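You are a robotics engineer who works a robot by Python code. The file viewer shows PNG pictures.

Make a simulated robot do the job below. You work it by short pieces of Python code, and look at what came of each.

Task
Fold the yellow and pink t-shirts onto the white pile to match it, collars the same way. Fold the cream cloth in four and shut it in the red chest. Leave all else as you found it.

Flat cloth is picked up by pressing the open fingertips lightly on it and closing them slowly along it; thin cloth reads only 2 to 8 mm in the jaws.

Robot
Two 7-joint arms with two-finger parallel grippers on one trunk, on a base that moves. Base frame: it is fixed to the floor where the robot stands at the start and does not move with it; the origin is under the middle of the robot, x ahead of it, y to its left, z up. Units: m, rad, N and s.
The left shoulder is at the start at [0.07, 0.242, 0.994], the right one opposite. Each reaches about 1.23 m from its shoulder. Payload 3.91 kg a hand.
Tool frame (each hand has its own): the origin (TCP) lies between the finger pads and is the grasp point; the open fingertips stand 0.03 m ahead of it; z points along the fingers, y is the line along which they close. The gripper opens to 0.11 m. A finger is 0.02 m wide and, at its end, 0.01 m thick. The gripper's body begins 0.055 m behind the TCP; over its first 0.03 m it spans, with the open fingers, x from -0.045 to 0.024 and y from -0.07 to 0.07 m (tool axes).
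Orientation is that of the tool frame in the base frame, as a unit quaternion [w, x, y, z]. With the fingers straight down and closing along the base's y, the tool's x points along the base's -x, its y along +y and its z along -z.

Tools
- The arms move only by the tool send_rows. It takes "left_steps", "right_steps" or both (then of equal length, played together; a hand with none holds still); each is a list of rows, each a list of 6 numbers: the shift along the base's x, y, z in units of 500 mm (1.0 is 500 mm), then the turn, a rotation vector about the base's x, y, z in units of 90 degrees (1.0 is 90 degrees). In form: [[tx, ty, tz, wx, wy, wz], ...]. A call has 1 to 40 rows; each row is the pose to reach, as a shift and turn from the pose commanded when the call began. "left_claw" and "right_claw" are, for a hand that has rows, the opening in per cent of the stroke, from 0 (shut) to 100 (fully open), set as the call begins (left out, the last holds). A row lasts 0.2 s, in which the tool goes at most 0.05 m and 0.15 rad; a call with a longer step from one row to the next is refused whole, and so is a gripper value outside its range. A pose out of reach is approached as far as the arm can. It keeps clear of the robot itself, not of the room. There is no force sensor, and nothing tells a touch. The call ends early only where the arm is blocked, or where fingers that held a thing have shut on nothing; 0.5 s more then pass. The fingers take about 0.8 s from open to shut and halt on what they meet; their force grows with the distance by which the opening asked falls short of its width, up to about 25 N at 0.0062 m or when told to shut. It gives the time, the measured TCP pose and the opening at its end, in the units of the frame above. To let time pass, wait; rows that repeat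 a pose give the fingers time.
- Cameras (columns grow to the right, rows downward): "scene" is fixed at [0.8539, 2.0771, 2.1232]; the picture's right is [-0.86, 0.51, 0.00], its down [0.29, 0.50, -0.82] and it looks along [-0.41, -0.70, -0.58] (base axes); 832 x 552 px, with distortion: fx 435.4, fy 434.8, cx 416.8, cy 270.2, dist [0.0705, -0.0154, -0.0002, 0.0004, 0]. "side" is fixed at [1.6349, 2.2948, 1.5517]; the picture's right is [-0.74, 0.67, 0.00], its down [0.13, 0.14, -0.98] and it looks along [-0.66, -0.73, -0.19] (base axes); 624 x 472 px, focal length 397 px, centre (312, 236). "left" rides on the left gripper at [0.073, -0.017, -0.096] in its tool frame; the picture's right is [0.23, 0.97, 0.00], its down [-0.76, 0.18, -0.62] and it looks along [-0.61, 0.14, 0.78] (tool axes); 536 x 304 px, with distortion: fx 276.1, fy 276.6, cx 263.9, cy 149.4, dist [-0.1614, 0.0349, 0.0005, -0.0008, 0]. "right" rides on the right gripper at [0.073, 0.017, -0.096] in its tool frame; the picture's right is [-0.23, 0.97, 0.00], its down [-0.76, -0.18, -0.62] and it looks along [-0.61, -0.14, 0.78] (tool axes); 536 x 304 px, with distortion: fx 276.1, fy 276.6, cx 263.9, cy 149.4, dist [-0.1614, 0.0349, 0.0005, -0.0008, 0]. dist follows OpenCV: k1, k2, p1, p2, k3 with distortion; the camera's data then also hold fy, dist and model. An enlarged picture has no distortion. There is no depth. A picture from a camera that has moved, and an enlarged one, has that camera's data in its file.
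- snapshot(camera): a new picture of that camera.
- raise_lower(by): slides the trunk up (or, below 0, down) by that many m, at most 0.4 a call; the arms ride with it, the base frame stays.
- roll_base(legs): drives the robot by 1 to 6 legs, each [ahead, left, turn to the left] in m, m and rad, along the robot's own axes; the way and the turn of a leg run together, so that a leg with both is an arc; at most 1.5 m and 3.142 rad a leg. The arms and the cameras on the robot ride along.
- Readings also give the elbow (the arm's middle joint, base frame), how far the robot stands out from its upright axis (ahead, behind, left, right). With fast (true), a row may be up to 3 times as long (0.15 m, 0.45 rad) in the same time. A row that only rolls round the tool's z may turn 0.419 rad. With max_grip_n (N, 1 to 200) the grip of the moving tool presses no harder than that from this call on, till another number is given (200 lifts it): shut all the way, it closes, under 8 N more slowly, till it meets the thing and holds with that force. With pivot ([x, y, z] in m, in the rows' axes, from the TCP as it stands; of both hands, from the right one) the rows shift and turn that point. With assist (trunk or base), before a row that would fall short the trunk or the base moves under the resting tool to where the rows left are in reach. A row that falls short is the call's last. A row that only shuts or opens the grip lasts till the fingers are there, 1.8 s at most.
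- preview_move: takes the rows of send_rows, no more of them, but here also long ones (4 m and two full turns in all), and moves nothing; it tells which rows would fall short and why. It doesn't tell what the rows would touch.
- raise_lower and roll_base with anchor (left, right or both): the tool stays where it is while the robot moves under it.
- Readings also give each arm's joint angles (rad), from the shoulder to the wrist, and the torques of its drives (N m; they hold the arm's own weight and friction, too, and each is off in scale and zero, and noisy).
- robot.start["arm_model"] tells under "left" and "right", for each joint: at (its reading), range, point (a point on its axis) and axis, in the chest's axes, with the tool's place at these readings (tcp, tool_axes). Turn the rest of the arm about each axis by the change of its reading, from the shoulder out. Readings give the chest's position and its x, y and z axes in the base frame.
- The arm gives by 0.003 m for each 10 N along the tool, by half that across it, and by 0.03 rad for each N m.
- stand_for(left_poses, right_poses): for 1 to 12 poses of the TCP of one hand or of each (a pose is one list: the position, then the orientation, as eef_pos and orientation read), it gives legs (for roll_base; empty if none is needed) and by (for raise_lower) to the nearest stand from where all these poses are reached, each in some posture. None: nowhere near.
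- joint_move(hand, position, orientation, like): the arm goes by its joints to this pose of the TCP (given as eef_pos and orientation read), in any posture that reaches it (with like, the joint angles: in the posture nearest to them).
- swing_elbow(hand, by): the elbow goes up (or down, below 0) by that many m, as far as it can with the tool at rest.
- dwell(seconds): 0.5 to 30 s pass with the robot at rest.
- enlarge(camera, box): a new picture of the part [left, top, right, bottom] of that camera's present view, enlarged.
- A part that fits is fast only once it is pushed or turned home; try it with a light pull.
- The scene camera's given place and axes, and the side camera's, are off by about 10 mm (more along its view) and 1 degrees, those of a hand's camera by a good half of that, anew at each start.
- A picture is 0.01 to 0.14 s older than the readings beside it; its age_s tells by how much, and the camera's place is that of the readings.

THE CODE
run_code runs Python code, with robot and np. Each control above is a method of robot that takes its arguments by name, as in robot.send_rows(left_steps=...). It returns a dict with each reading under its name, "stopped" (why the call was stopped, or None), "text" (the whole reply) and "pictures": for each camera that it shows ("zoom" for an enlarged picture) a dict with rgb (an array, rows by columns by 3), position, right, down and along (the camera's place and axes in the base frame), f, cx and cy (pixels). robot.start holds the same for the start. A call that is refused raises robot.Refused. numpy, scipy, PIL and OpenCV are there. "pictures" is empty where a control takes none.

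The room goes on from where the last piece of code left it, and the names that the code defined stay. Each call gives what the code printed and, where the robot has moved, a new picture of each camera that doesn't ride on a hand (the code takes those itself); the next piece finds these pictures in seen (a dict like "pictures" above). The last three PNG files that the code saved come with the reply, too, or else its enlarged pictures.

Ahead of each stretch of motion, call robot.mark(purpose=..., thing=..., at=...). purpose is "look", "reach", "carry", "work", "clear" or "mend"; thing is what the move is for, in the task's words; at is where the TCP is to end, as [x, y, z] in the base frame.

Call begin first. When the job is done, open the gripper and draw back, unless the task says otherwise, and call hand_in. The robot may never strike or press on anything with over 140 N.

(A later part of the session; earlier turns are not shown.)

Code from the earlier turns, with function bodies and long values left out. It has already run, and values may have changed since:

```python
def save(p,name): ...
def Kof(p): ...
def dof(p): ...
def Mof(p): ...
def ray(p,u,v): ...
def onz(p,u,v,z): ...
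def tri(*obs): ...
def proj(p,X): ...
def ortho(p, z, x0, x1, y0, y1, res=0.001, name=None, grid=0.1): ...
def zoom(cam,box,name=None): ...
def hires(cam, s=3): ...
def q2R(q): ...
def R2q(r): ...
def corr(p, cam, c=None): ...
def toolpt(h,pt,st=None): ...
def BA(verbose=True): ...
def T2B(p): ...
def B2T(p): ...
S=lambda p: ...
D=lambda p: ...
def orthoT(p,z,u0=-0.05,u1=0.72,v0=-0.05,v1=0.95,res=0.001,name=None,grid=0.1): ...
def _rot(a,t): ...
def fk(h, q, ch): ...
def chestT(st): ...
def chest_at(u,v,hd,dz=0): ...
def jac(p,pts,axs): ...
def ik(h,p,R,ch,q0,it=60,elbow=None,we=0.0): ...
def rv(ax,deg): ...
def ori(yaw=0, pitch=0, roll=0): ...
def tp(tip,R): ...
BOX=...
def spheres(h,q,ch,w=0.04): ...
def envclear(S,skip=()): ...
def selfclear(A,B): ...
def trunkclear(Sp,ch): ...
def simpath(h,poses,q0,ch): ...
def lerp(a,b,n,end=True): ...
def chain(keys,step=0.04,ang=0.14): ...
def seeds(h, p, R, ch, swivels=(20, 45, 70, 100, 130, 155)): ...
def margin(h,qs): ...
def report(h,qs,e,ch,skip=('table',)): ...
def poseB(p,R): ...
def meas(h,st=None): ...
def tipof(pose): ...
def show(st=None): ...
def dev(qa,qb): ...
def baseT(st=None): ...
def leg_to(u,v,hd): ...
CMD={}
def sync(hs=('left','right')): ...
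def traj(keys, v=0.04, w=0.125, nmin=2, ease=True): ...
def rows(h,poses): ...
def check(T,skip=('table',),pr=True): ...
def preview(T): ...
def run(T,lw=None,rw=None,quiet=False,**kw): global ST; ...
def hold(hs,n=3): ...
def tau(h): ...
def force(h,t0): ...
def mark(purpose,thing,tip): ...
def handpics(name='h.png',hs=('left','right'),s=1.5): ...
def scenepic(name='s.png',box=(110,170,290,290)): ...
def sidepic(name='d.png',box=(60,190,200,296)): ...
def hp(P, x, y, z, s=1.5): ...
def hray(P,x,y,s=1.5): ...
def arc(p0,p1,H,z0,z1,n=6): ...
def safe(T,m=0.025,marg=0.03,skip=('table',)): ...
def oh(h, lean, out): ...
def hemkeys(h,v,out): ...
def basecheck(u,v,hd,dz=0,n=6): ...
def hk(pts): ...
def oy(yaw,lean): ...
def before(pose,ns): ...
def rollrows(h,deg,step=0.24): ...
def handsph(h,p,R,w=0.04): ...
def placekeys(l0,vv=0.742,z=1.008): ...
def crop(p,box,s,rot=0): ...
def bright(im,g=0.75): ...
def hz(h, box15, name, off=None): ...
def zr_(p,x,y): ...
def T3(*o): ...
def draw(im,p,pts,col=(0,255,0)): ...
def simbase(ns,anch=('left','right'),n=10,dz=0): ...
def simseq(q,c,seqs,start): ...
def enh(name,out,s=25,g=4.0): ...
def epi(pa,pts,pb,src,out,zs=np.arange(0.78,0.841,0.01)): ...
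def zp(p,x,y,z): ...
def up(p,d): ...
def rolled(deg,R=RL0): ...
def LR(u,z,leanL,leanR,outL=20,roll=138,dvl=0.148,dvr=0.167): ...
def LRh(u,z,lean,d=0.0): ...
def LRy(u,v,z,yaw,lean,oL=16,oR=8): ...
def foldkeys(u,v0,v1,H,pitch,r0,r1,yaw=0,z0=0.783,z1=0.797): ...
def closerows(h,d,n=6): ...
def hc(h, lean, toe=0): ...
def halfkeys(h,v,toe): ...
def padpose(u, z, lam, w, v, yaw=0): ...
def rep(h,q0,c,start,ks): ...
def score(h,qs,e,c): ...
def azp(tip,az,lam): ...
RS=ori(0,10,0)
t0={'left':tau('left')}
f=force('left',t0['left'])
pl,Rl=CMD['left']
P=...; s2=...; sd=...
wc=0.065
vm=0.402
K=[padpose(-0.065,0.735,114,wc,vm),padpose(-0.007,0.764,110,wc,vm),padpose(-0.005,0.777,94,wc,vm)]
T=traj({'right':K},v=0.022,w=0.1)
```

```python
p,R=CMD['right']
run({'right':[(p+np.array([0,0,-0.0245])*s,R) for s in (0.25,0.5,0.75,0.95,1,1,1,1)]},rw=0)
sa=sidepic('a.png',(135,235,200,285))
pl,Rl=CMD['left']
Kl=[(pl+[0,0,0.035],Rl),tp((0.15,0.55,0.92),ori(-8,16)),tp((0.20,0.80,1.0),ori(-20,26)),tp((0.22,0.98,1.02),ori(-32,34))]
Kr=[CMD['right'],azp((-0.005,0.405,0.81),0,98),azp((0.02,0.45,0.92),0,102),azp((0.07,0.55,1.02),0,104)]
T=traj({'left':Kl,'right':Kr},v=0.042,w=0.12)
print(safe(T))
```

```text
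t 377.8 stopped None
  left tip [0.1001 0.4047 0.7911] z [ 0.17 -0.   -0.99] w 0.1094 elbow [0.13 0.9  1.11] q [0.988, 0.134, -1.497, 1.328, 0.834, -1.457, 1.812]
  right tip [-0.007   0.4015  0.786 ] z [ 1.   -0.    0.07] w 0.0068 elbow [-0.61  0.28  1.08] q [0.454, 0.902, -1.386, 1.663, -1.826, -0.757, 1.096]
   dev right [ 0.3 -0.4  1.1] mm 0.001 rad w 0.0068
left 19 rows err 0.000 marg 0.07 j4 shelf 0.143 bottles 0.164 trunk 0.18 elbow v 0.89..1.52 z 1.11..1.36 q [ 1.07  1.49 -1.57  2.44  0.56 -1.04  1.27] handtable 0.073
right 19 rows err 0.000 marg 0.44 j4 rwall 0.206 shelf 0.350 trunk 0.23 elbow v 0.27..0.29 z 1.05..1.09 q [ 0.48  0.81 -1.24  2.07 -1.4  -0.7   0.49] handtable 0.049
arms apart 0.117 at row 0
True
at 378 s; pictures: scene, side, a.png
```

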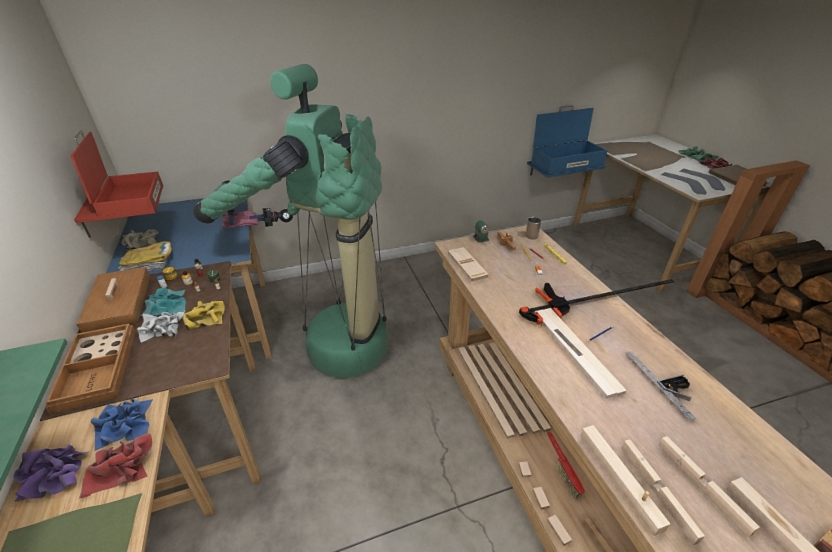

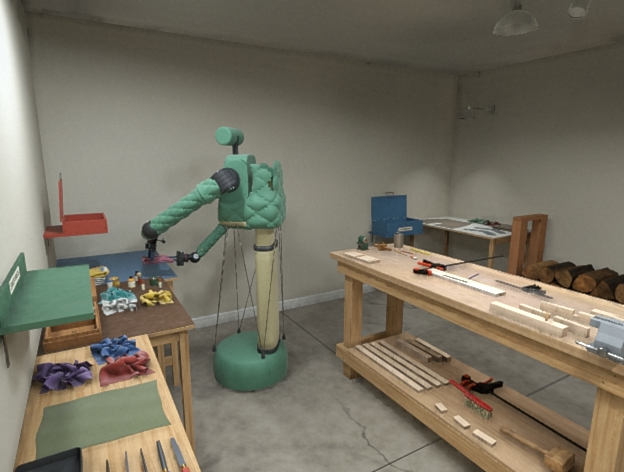

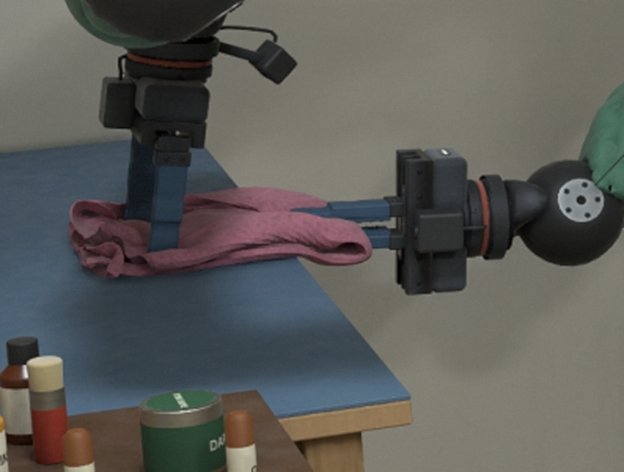

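```python
Kl=[(pl+[0,0,0.035],Rl),tp((0.15,0.55,0.91),ori(-8,14)),tp((0.21,0.76,0.98),ori(-20,22)),tp((0.25,0.93,1.0),ori(-32,28)),tp((0.255,0.985,1.0),ori(-38,29))]
Kr=[CMD['right'],azp((-0.007,0.403,0.815),0,97),azp((0.0,0.41,0.92),0,101),azp((0.06,0.52,1.01),0,104),azp((0.17,0.70,1.025),0,105)]
T=traj({'left':Kl,'right':Kr},v=0.04,w=0.12)
if safe(T):
    mark('carry','pink t-shirt',(0.45,0.7425,0.87))
    run(T)
    P=handpics('hp.png',['left','right'])
    sc=scenepic('sc.png',(110,180,260,280)); sd=sidepic('sd.png',(70,210,190,300))
```

```text
left 23 rows err 0.000 marg 0.18 j4 shelf 0.135 bottles 0.164 trunk 0.18 elbow v 0.89..1.52 z 1.11..1.36 q [ 1.07  1.48 -1.55  2.33  0.75 -0.95  1.02] handtable 0.073
right 23 rows err 0.000 marg 0.46 j4 rwall 0.191 bottles 0.202 trunk 0.16 elbow v 0.25..0.38 z 0.97..1.12 q [ 0.52  0.48 -1.29  1.95 -1.27 -0.75  0.2 ] handtable 0.050
arms apart 0.118 at row 0
t 384.1 stopped None
  left tip [0.2547 0.9857 0.9991] z [ 0.38 -0.3  -0.87] w 0.1096 elbow [0.09 1.52 1.36] q [1.059, 1.47, -1.539, 2.33, 0.733, -0.963, 1.035]
  right tip [0.1698 0.7001 1.0248] z [0.97 0.01 0.25] w 0.0068 elbow [-0.44  0.38  0.98] q [0.525, 0.49, -1.3, 1.953, -1.274, -0.745, 0.218]
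   dev left [-0.3  0.6 -0.9] mm 0.004 rad w 0.1096
   dev right [-0.2 -0.2  0.1] mm 0.011 rad w 0.0068
at 385 s; pictures: scene, side, hp.png, sc.png, sd.png
```

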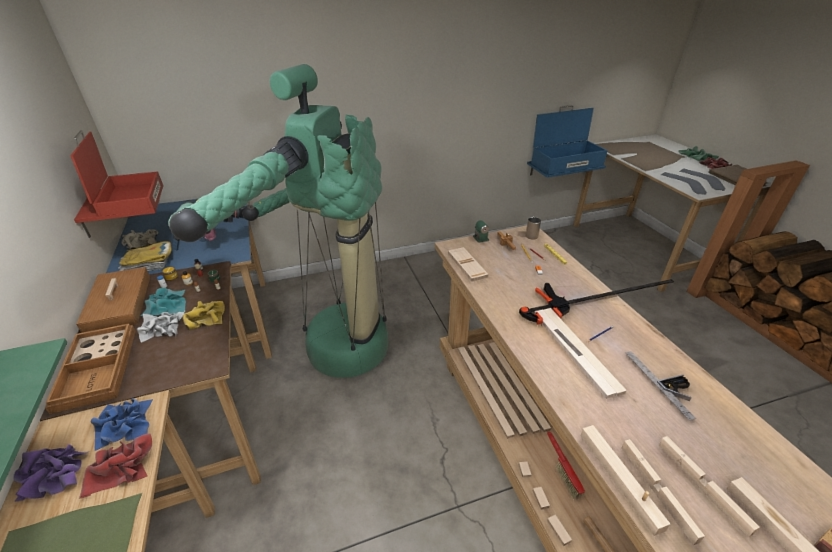

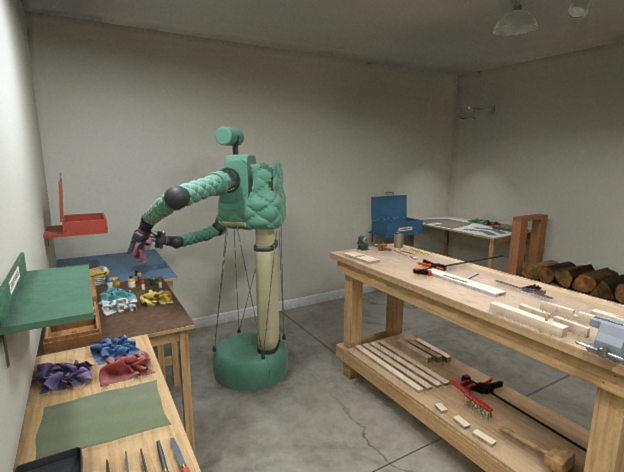

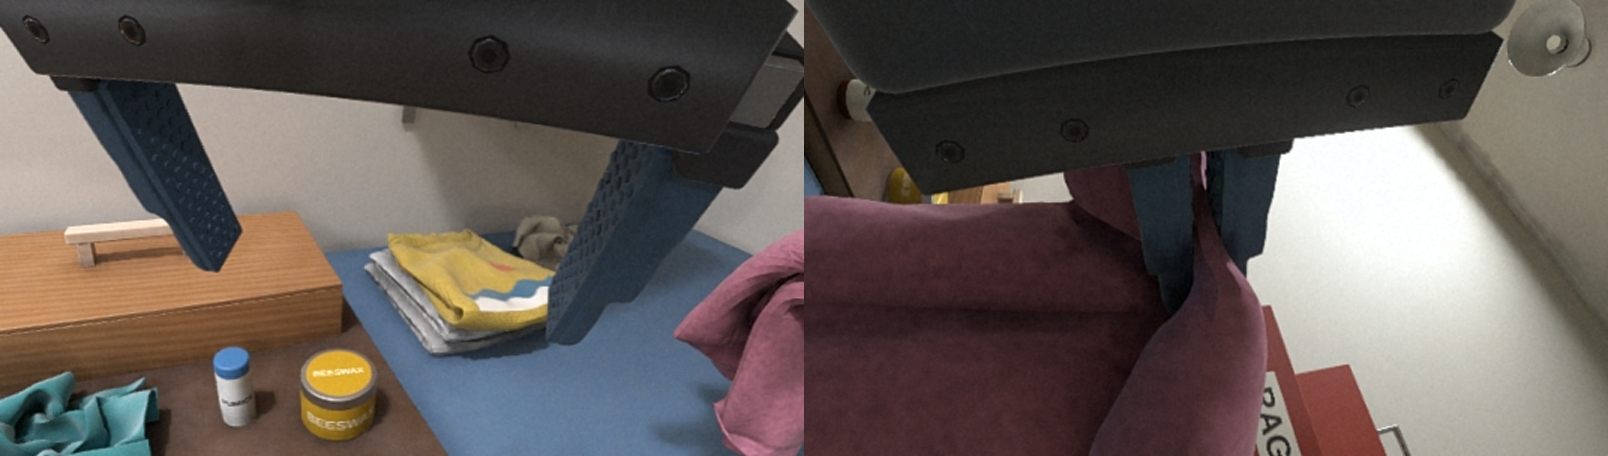

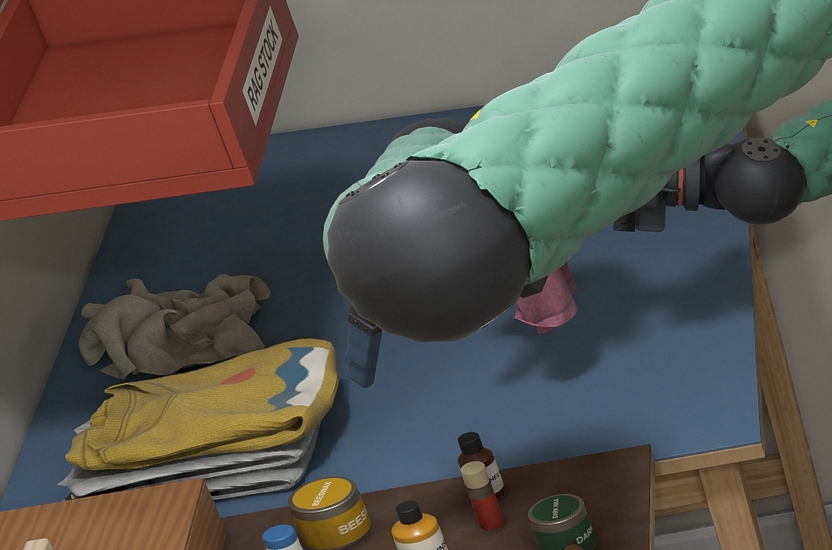

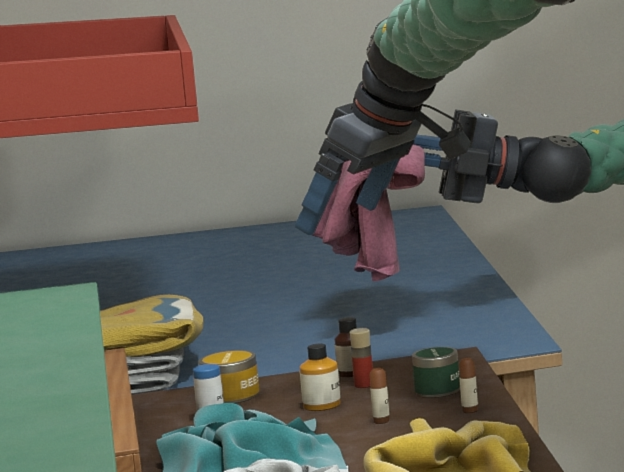

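```python
d2=sidepic('a.png',(125,232,165,272)); s2=scenepic('b.png',(196,220,226,245))
pL=hz('left',(640,215,804,456),'c.png')
print('lowest',end=' '); T3((sd,380,278),(sc,543,333))
for nm,a,b in (('yellow far L',(388,235),(75,452)),('yellow near L',(468,318),(322,425))):
    print(nm,end=' '); T3(hray(P,*a),(sc,*b))
```

```text
lowest [0.1871 0.753  0.8641] [0. 0.]
yellow far L [0.6021 0.8096 0.8452] [0.0016 0.0016]
yellow near L [0.3897 0.8285 0.8499] [0.0058 0.0058]
at 386 s; pictures: a.png, b.png, c.png
```

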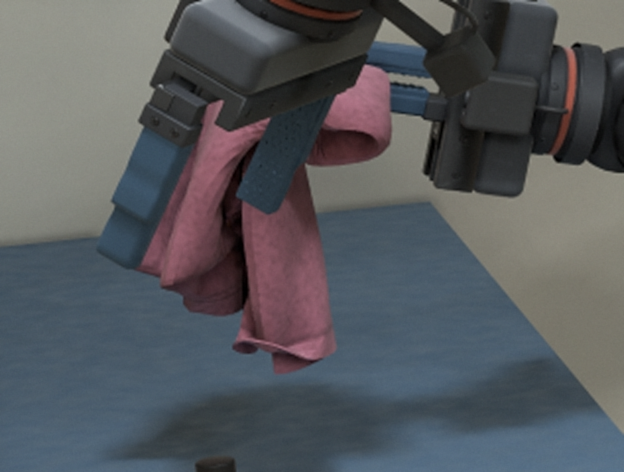

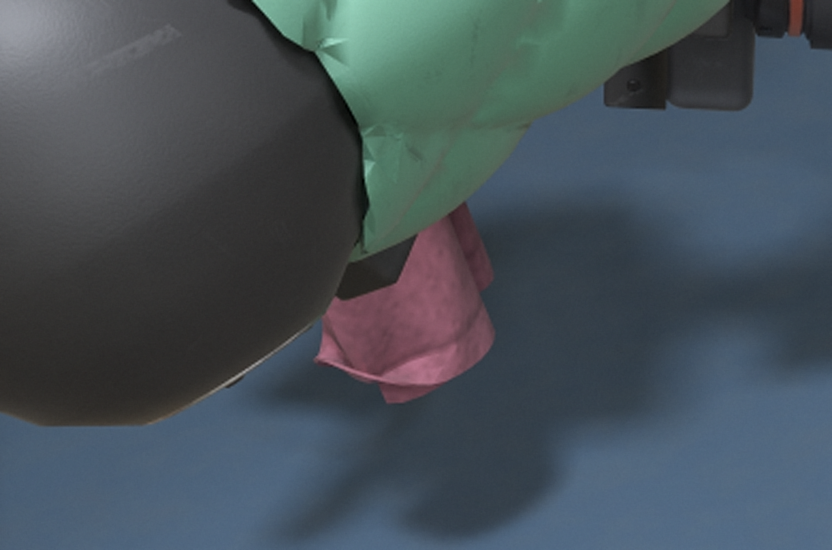

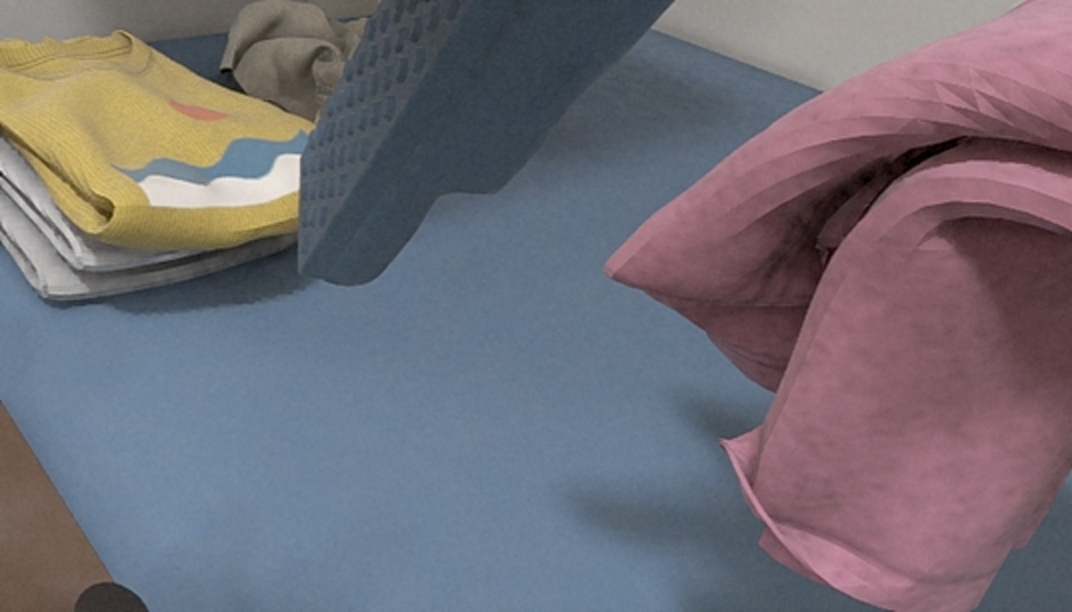

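```python
vp=0.7435
Kin=[azp((0.30,vp,1.033),0,111),azp((0.45,vp,1.033),0,111),azp((0.607,vp,1.03),0,110)]
Klay=[azp((0.605,vp,1.005),0,106),azp((0.575,vp,0.975),0,102),azp((0.51,vp,0.925),0,95),azp((0.462,vp,0.885),0,86),azp((0.452,vp,0.872),0,82)]
BOX['pile']=([0.39,0.655,0.78],[0.62,0.83,0.85])
T=traj({'right':Kin},v=0.035); print(safe(T,m=0.008))
for ns,dz in [(baseT(),-0.08),(baseT(),-0.12),((-0.41,0.97,-27),0),((-0.43,0.96,-30),-0.05)]:
    q,c=simbase(ns,dz=dz); print(np.round(ns,2),dz,'left',report('left',[q['left']],0,c))
    qs,e,r=rep('right',q['right'],c,CMD['right'],Kin); print('   ',r,np.round(qs[-1],2))
    qs,e,r=rep('right',qs[-1],c,Kin[-1],Klay); print('   ',r,np.round(qs[-1],2))
```

```text
right 15 rows err 0.000 marg 0.10 j2 shelf 0.021 pile 0.060 trunk 0.12 elbow v 0.39..0.64 z 0.97..1.13 q [ 1.   -0.3  -1.42  0.51 -1.71 -0.73  1.15] handtable 0.152
arms apart 0.149 at row 4
True
[ -0.46   0.95 -32.7 ] -0.08 left err 0.000 marg 0.15 j4 bottles 0.163 shelf 0.209 trunk 0.33 elbow v 1.54..1.54 z 1.29..1.29
    err 0.000 marg 0.16 j2 shelf 0.024 pile 0.057 trunk 0.13 elbow v 0.37..0.61 z 0.91..1.07 maxstep 0.22 [ 1.03 -0.24 -1.33  0.69 -1.61 -0.63  0.97]
    err 0.000 marg 0.16 j2 pile -0.009 shelf 0.025 trunk 0.11 elbow v 0.50..0.61 z 0.94..1.07 maxstep 0.21 [ 0.79  0.06 -1.28  1.29 -0.6  -0.56 -0.15]
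[ -0.46   0.95 -32.7 ] -0.12 left err 0.000 marg 0.13 j4 bottles 0.163 shelf 0.208 trunk 0.33 elbow v 1.54..1.54 z 1.26..1.26
    err 0.000 marg 0.19 j2 shelf 0.024 pile 0.057 trunk 0.13 elbow v 0.36..0.59 z 0.89..1.03 maxstep 0.20 [ 1.04 -0.21 -1.27  0.78 -1.55 -0.58  0.85]
    err 0.000 marg 0.19 j2 pile -0.009 shelf 0.025 trunk 0.12 elbow v 0.48..0.59 z 0.92..1.03 maxstep 0.20 [ 0.84  0.08 -1.3   1.35 -0.51 -0.61 -0.19]
[ -0.41   0.97 -27.  ] 0 left err 0.000 marg 0.16 j4 bottles 0.163 shelf 0.209 trunk 0.32 elbow v 1.54..1.54 z 1.31..1.31
    err 0.000 marg 0.38 j2 shelf 0.024 pile 0.057 trunk 0.14 elbow v 0.36..0.57 z 0.98..1.08 maxstep 0.16 [ 0.91 -0.02 -1.3   0.89 -1.61 -0.7   0.9 ]
    err 0.000 marg 0.38 j2 pile -0.009 shelf 0.025 trunk 0.12 elbow v 0.50..0.57 z 0.99..1.08 maxstep 0.17 [ 0.67  0.22 -1.25  1.36 -0.8  -0.57  0.01]
[ -0.43   0.96 -30.  ] -0.05 left err 0.000 marg 0.13 j4 bottles 0.163 shelf 0.209 trunk 0.33 elbow v 1.54..1.54 z 1.30..1.30
    err 0.000 marg 0.29 j2 shelf 0.024 pile 0.057 trunk 0.14 elbow v 0.36..0.58 z 0.94..1.06 maxstep 0.18 [ 0.96 -0.11 -1.29  0.85 -1.58 -0.65  0.88]
    err 0.000 marg 0.29 j2 pile -0.009 shelf 0.025 trunk 0.12 elbow v 0.49..0.58 z 0.96..1.06 maxstep 0.19 [ 0.74  0.15 -1.28  1.36 -0.67 -0.58 -0.09]
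at 386 s; pictures: scene, side
```

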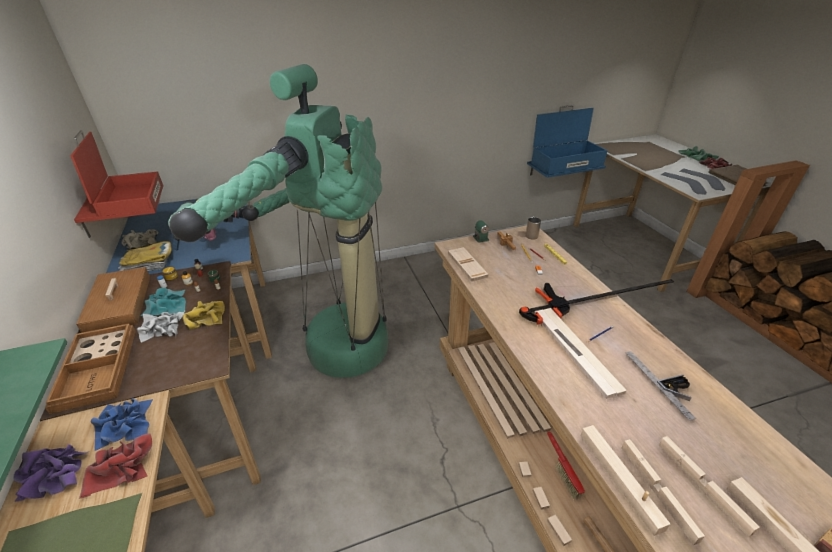

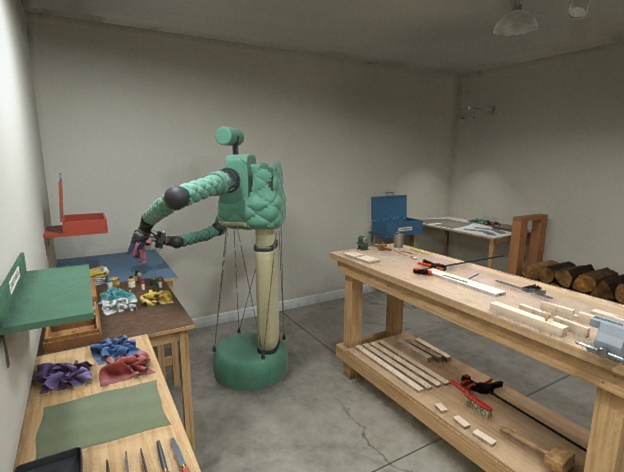

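```python
T=traj({'right':Kin},v=0.035)
run(T)
P=handpics('hp.png',['left'])
sc=scenepic('sc.png',(105,205,185,280)); sd=sidepic('sd.png',(55,225,135,290))
```

```text
t 390.0 stopped None
  left tip [0.2549 0.9852 0.9996] z [ 0.38 -0.3  -0.87] w 0.1096 elbow [0.09 1.52 1.36] q [1.061, 1.468, -1.536, 2.34, 0.728, -0.976, 1.042]
  right tip [0.6087 0.7413 1.0294] z [0.94 0.   0.34] w 0.0067 elbow [-0.07  0.63  1.13] q [0.997, -0.29, -1.408, 0.539, -1.717, -0.724, 1.133]
   dev right [ 1.8 -2.2 -0.6] mm 0.007 rad w 0.0067
at 391 s; pictures: scene, side, hp.png, sc.png, sd.png
```

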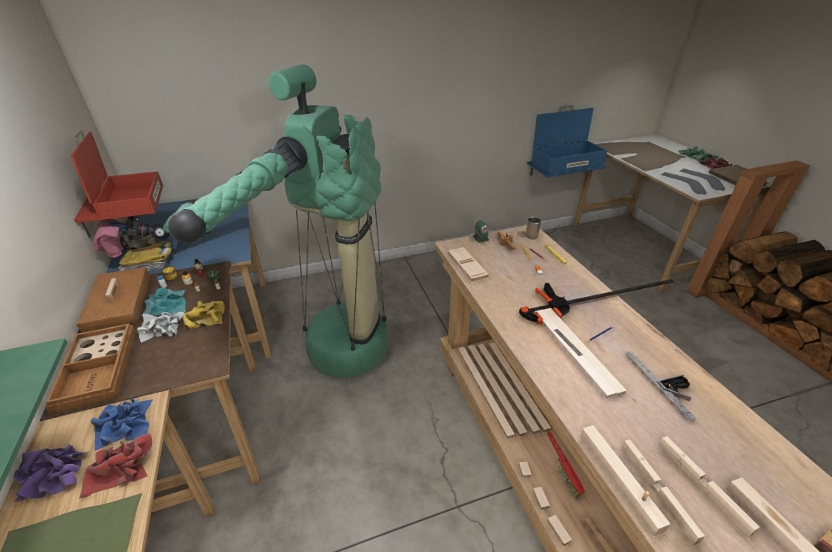

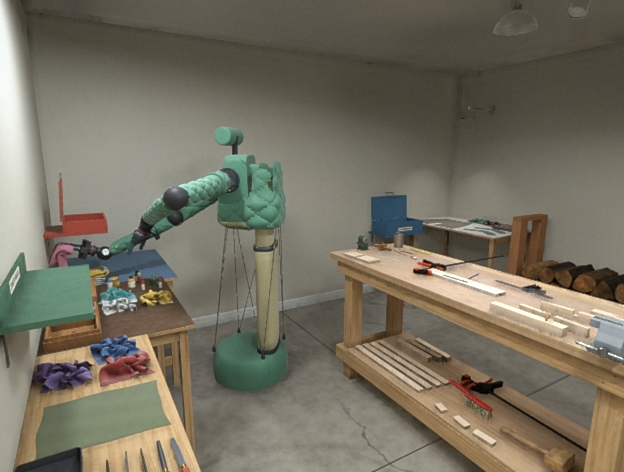

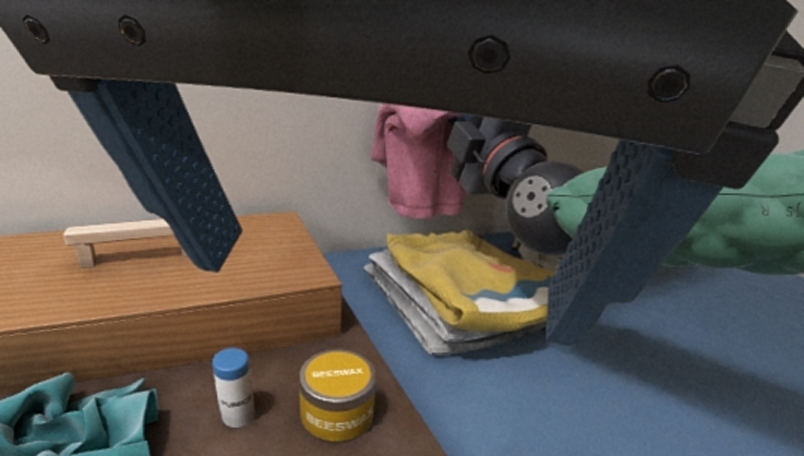

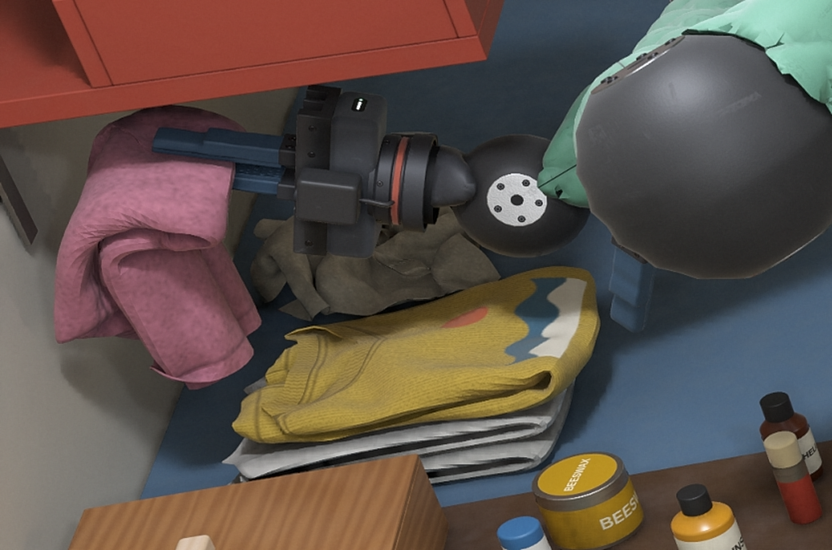

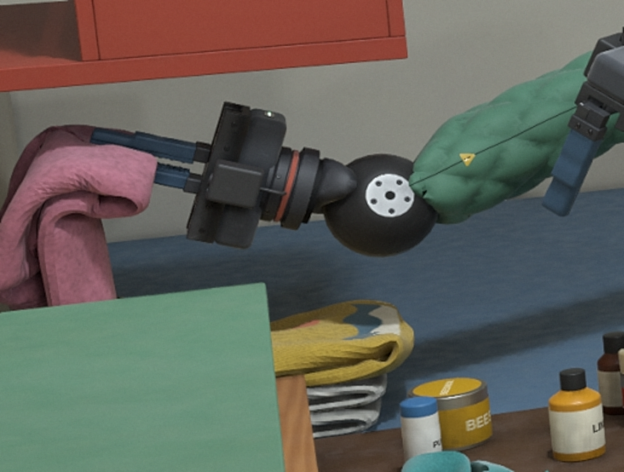

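```python
pL=hz('left',(350,95,520,280),'a.png')
s2=scenepic('b.png',(106,232,146,276))
T3(hray(P,420,217),(sc,200,387)); T3(hray(P,462,210),(sc,260,330)); T3(hray(P,372,157),(sc,57,342)); T3(hray(P,468,232),(sc,287,337))
```

```text
[0.6463 0.7378 0.8428] [0.0043 0.0043]
[0.6102 0.6918 0.8606] [0.0083 0.0083]
[0.6909 0.8026 0.927 ] [0.0013 0.0013]
[0.6018 0.6771 0.8348] [0.0006 0.0006]
at 391 s; pictures: a.png, b.png
```

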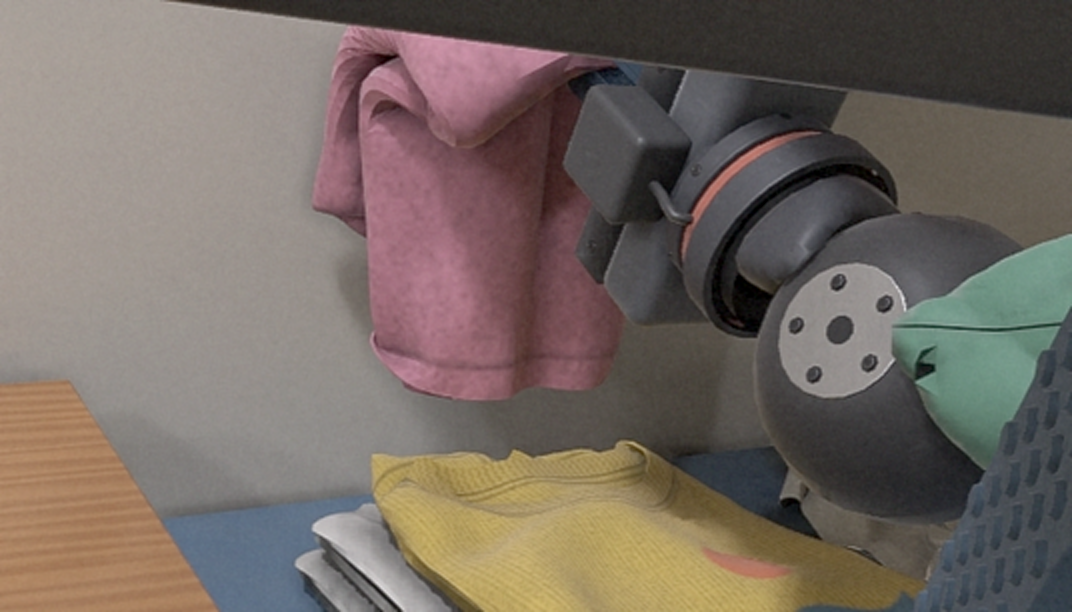

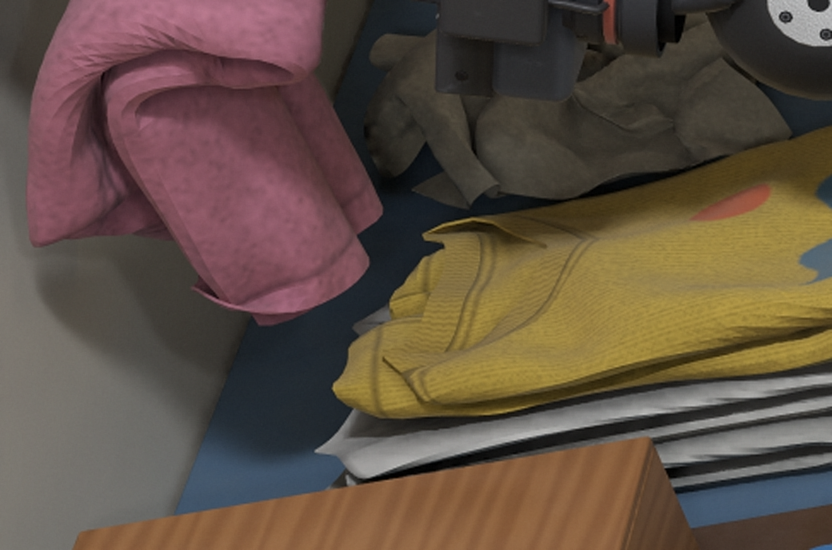

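```python
vp=0.7435
Klay=[azp((0.596,vp,1.003),0,106),azp((0.56,vp,0.984),0,101),azp((0.52,vp,0.953),0,93),azp((0.486,vp,0.921),0,84)]
T=traj({'right':Klay},v=0.02,w=0.1)
if safe(T,m=0.004):
    run(T)
    P=handpics('hp.png',['left'])
    pL=hz('left',(330,150,620,370),'a.png')
    sc=scenepic('sc.png',(105,215,185,280))
```

```text
right 10 rows err 0.000 marg 0.13 j2 shelf 0.028 pile 0.028 trunk 0.10 elbow v 0.54..0.63 z 1.01..1.12 q [ 0.75 -0.01 -1.22  1.17 -0.79 -0.48 -0.04] handtable 0.092
arms apart 0.183 at row 9
t 394.3 stopped None
  left tip [0.2552 0.9855 0.9994] z [ 0.38 -0.3  -0.87] w 0.1096 elbow [0.09 1.52 1.36] q [1.061, 1.47, -1.538, 2.337, 0.73, -0.97, 1.038]
  right tip [0.4863 0.7425 0.9222] z [ 0.99  0.   -0.11] w 0.0067 elbow [-0.19  0.53  1.02] q [0.775, 0.002, -1.264, 1.168, -0.791, -0.494, 0.0]
   dev right [ 0.3 -1.1  1.3] mm 0.005 rad w 0.0067
at 395 s; pictures: scene, side, hp.png, a.png, sc.png
```

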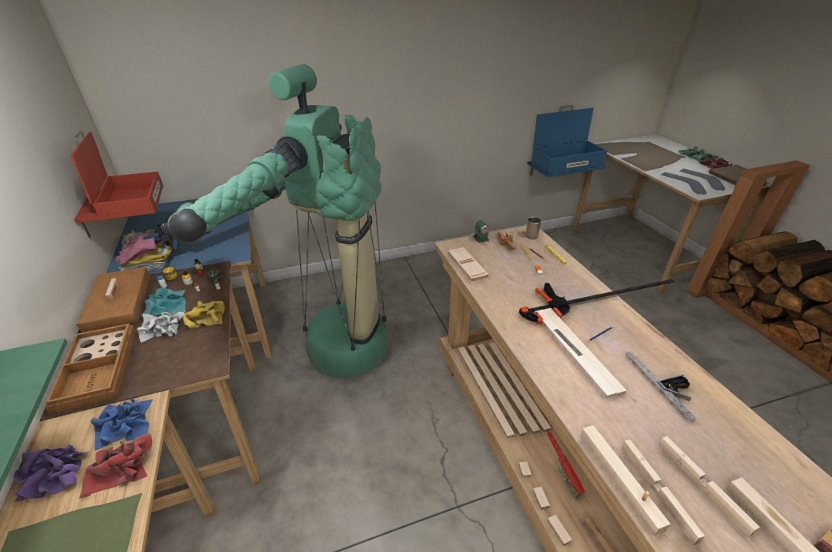

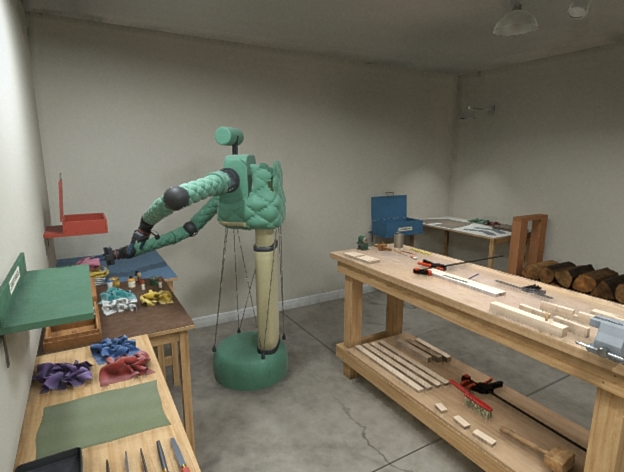

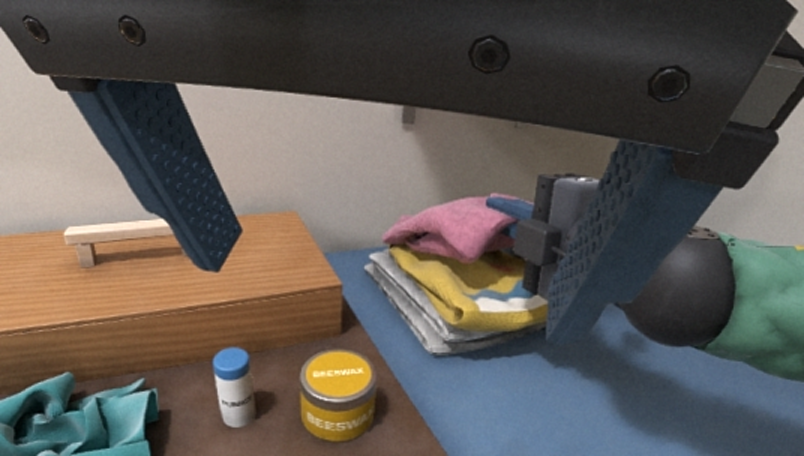

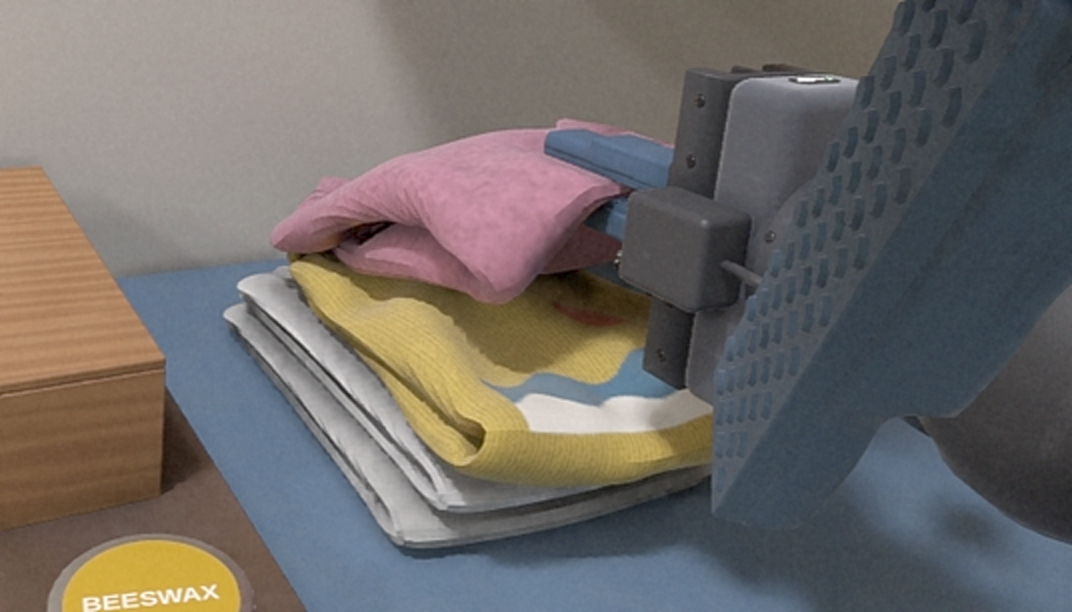

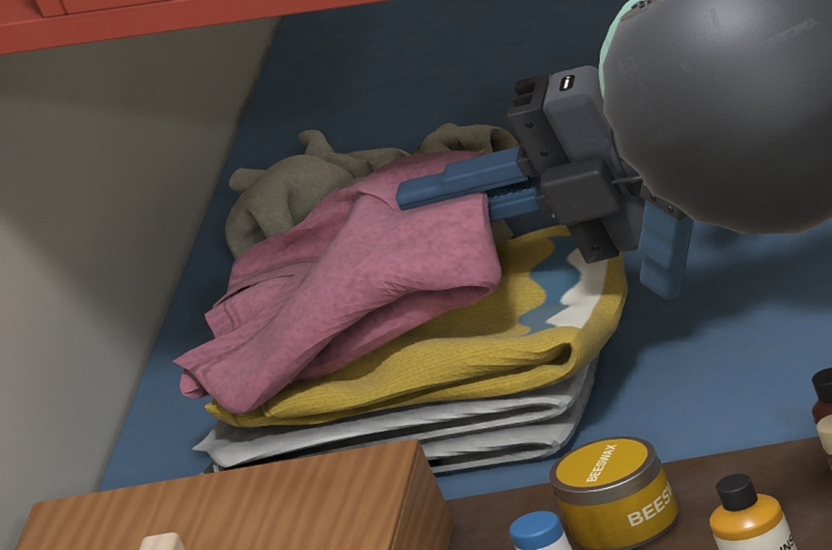

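```python
show()
import inspect
print(BOX)
P=handpics('h.png',['left','right'])
scenepic('s.png',(105,215,185,280))
```

```text
t 394.3 stopped None
  left tip [0.2552 0.9855 0.9994] z [ 0.38 -0.3  -0.87] w 0.1096 elbow [0.09 1.52 1.36] q [1.061, 1.47, -1.538, 2.337, 0.73, -0.97, 1.038]
  right tip [0.4863 0.7425 0.9222] z [ 0.99  0.   -0.11] w 0.0067 elbow [-0.19  0.53  1.02] q [0.775, 0.002, -1.264, 1.168, -0.791, -0.494, 0.0]
{'table': ([0, 0, 0.75], [0.7, 0.892, 0.78]), 'rwall': ([-3, -1, 0], [3, -0.012, 3]), 'bwall': ([0.695, -1, 0], [2, 3, 3]), 'shelf': ([0.37, 0.468, 1.079], [0.7, 0.815, 1.175]), 'lid': ([0.58, 0.468, 1.17], [0.615, 0.815, 1.445]), 'brown': ([0.095, 0.887, 0.76], [0.7, 1.8, 0.798]), 'bottles': ([0.13, 0.915, 0.79], [0.42, 1.2, 0.875]), 'wbox': ([0.45, 0.89, 0.79], [0.7, 1.3, 0.91]), 'bench': ([-1.7, 1.2, 0], [-0.95, 3, 1.0]), 'pile': ([0.39, 0.655, 0.78], [0.62, 0.83, 0.85])}
at 396 s; pictures: h.png, s.png
```

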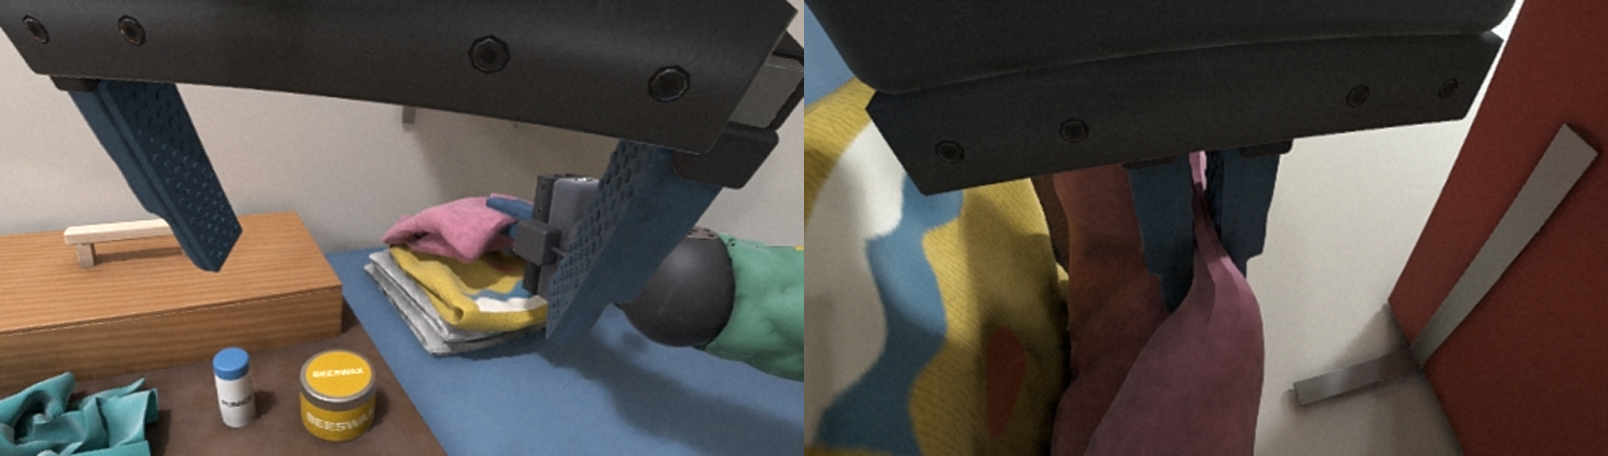

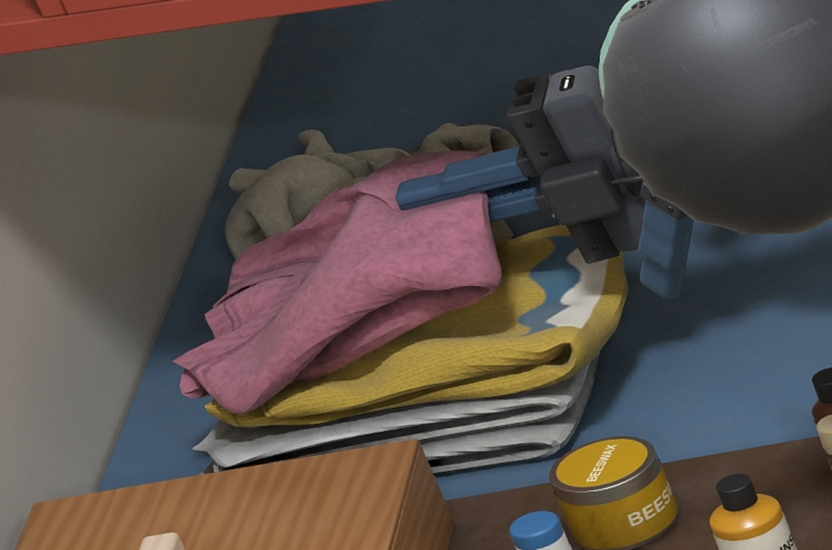

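```python
vp=0.7435
K=[azp((0.464,vp,0.894),0,78),azp((0.452,vp,0.872),0,74)]
T=traj({'right':K},v=0.012,w=0.06)
print(safe(T,m=0.004,skip=('table','pile')))
check(T)
mark('carry','pink t-shirt',(0.452,vp,0.872))
r=run(T)
P=handpics('h.png',['left','right'])
scenepic('s.png',(105,215,185,280))
```

```text
right 7 rows err 0.000 marg 0.41 j2 shelf 0.087 wbox 0.115 trunk 0.11 elbow v 0.50..0.53 z 1.02..1.03 q [ 0.8   0.05 -1.37  1.23 -0.47 -0.58 -0.17] handtable 0.061
arms apart 0.181 at row 3
True
right 7 rows err 0.000 marg 0.41 j2 pile 0.004 shelf 0.087 trunk 0.11 elbow v 0.50..0.53 z 1.02..1.03 q [ 0.8   0.05 -1.37  1.23 -0.47 -0.58 -0.17] handtable 0.061
arms apart 0.181 at row 3
t 397.3 stopped None
  left tip [0.2552 0.9855 0.9994] z [ 0.38 -0.3  -0.87] w 0.1096 elbow [0.09 1.52 1.36] q [1.059, 1.47, -1.538, 2.335, 0.73, -0.97, 1.038]
  right tip [0.4518 0.7429 0.8727] z [ 0.96  0.   -0.28] w 0.0067 elbow [-0.2   0.5   1.03] q [0.803, 0.056, -1.37, 1.232, -0.473, -0.578, -0.178]
   dev right [-0.2 -0.6  0.7] mm 0.001 rad w 0.0067
at 398 s; pictures: scene, side, h.png, s.png
```

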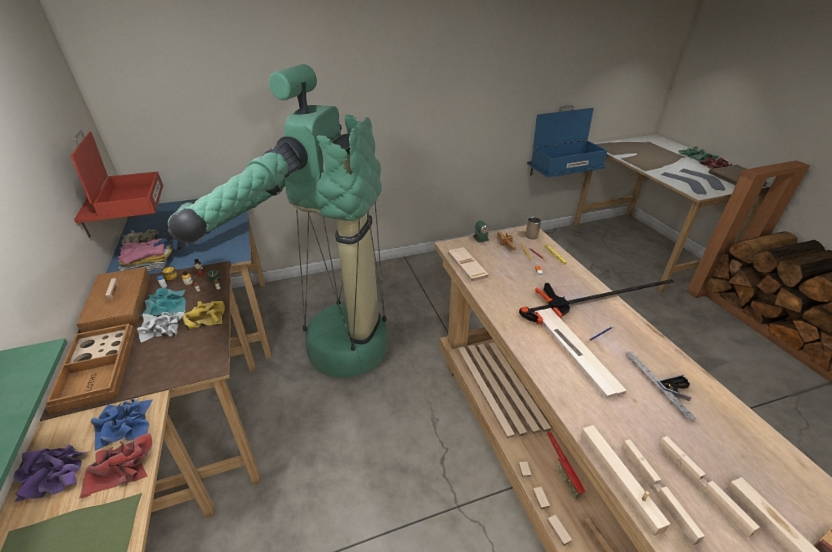

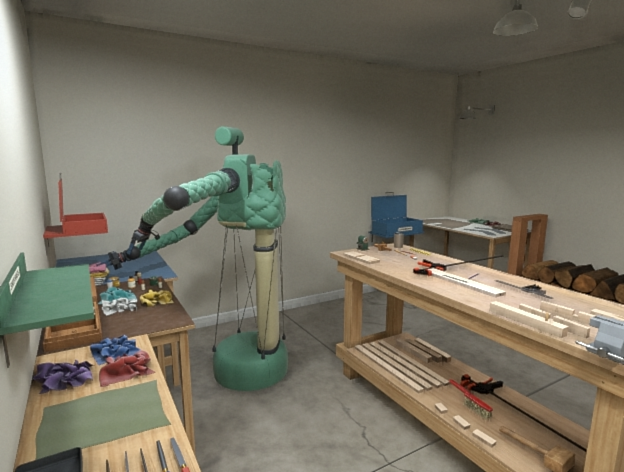

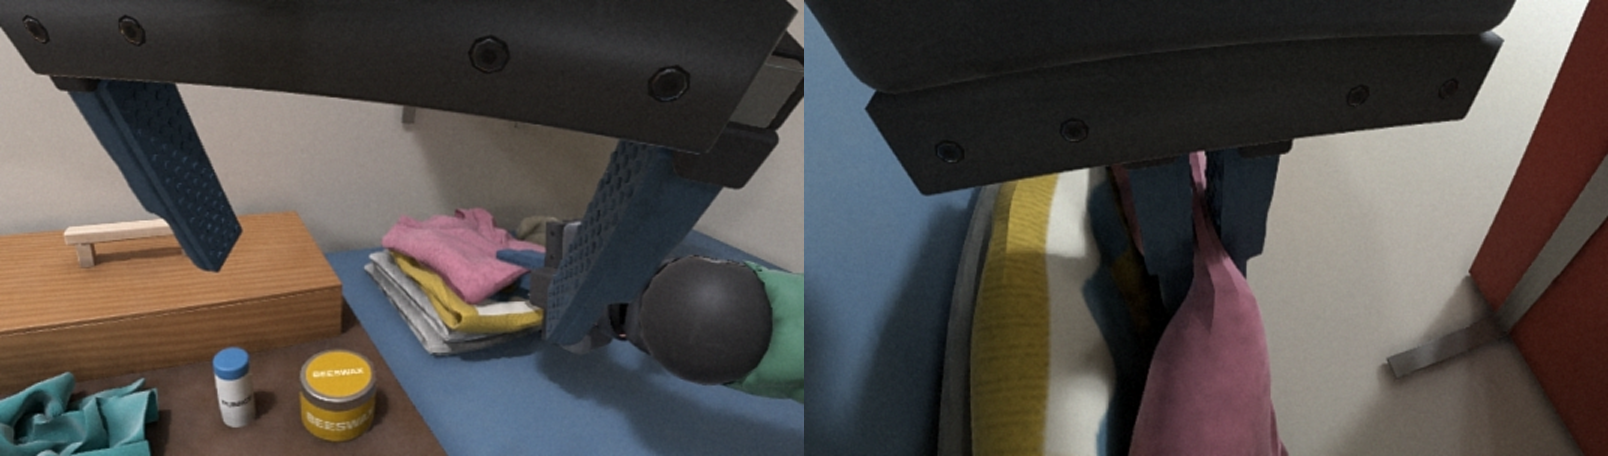

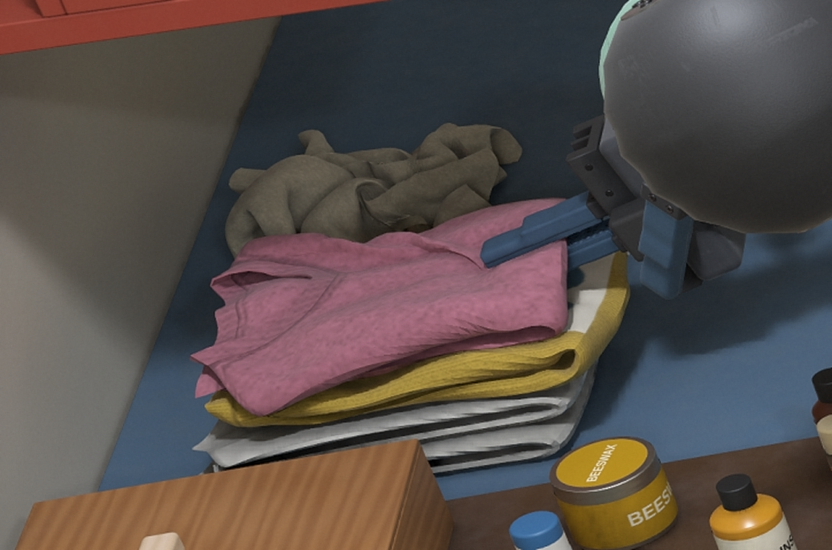

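```python
mark('clear','pink t-shirt',(0.36,vp,0.895))
K=[azp((0.452,vp,0.875),0,74)]
T=traj({'right':K},nmin=3)
r=run(T,rw=0.026,quiet=True)
K=[azp((0.40,vp,0.880),0,74),azp((0.345,vp-0.005,0.900),0,72)]
T=traj({'right':K},v=0.02,w=0.06)
print(safe(T,m=0.004,skip=('table','pile')))
r=run(T)
P=handpics('h.png',['left','right'])
scenepic('s.png',(105,215,185,280))
```

```text
dev right [-0.1 -0.5  1.1] mm 0.001 rad w 0.0256
right 8 rows err 0.000 marg 0.47 j2 bottles 0.117 shelf 0.117 trunk 0.13 elbow v 0.43..0.50 z 1.02..1.03 q [ 0.77  0.23 -1.41  1.58 -0.37 -0.76 -0.26] handtable 0.064
arms apart 0.175 at row 4
True
t 401.6 stopped None
  left tip [0.2551 0.9854 0.9994] z [ 0.38 -0.3  -0.87] w 0.1096 elbow [0.09 1.52 1.36] q [1.061, 1.47, -1.538, 2.335, 0.733, -0.969, 1.037]
  right tip [0.3455 0.738  0.9003] z [ 0.95  0.   -0.31] w 0.0256 elbow [-0.26  0.43  1.02] q [0.775, 0.232, -1.414, 1.578, -0.375, -0.754, -0.264]
   dev right [ 0.5 -0.5  0.2] mm 0.003 rad w 0.0256
at 402 s; pictures: scene, side, h.png, s.png
```

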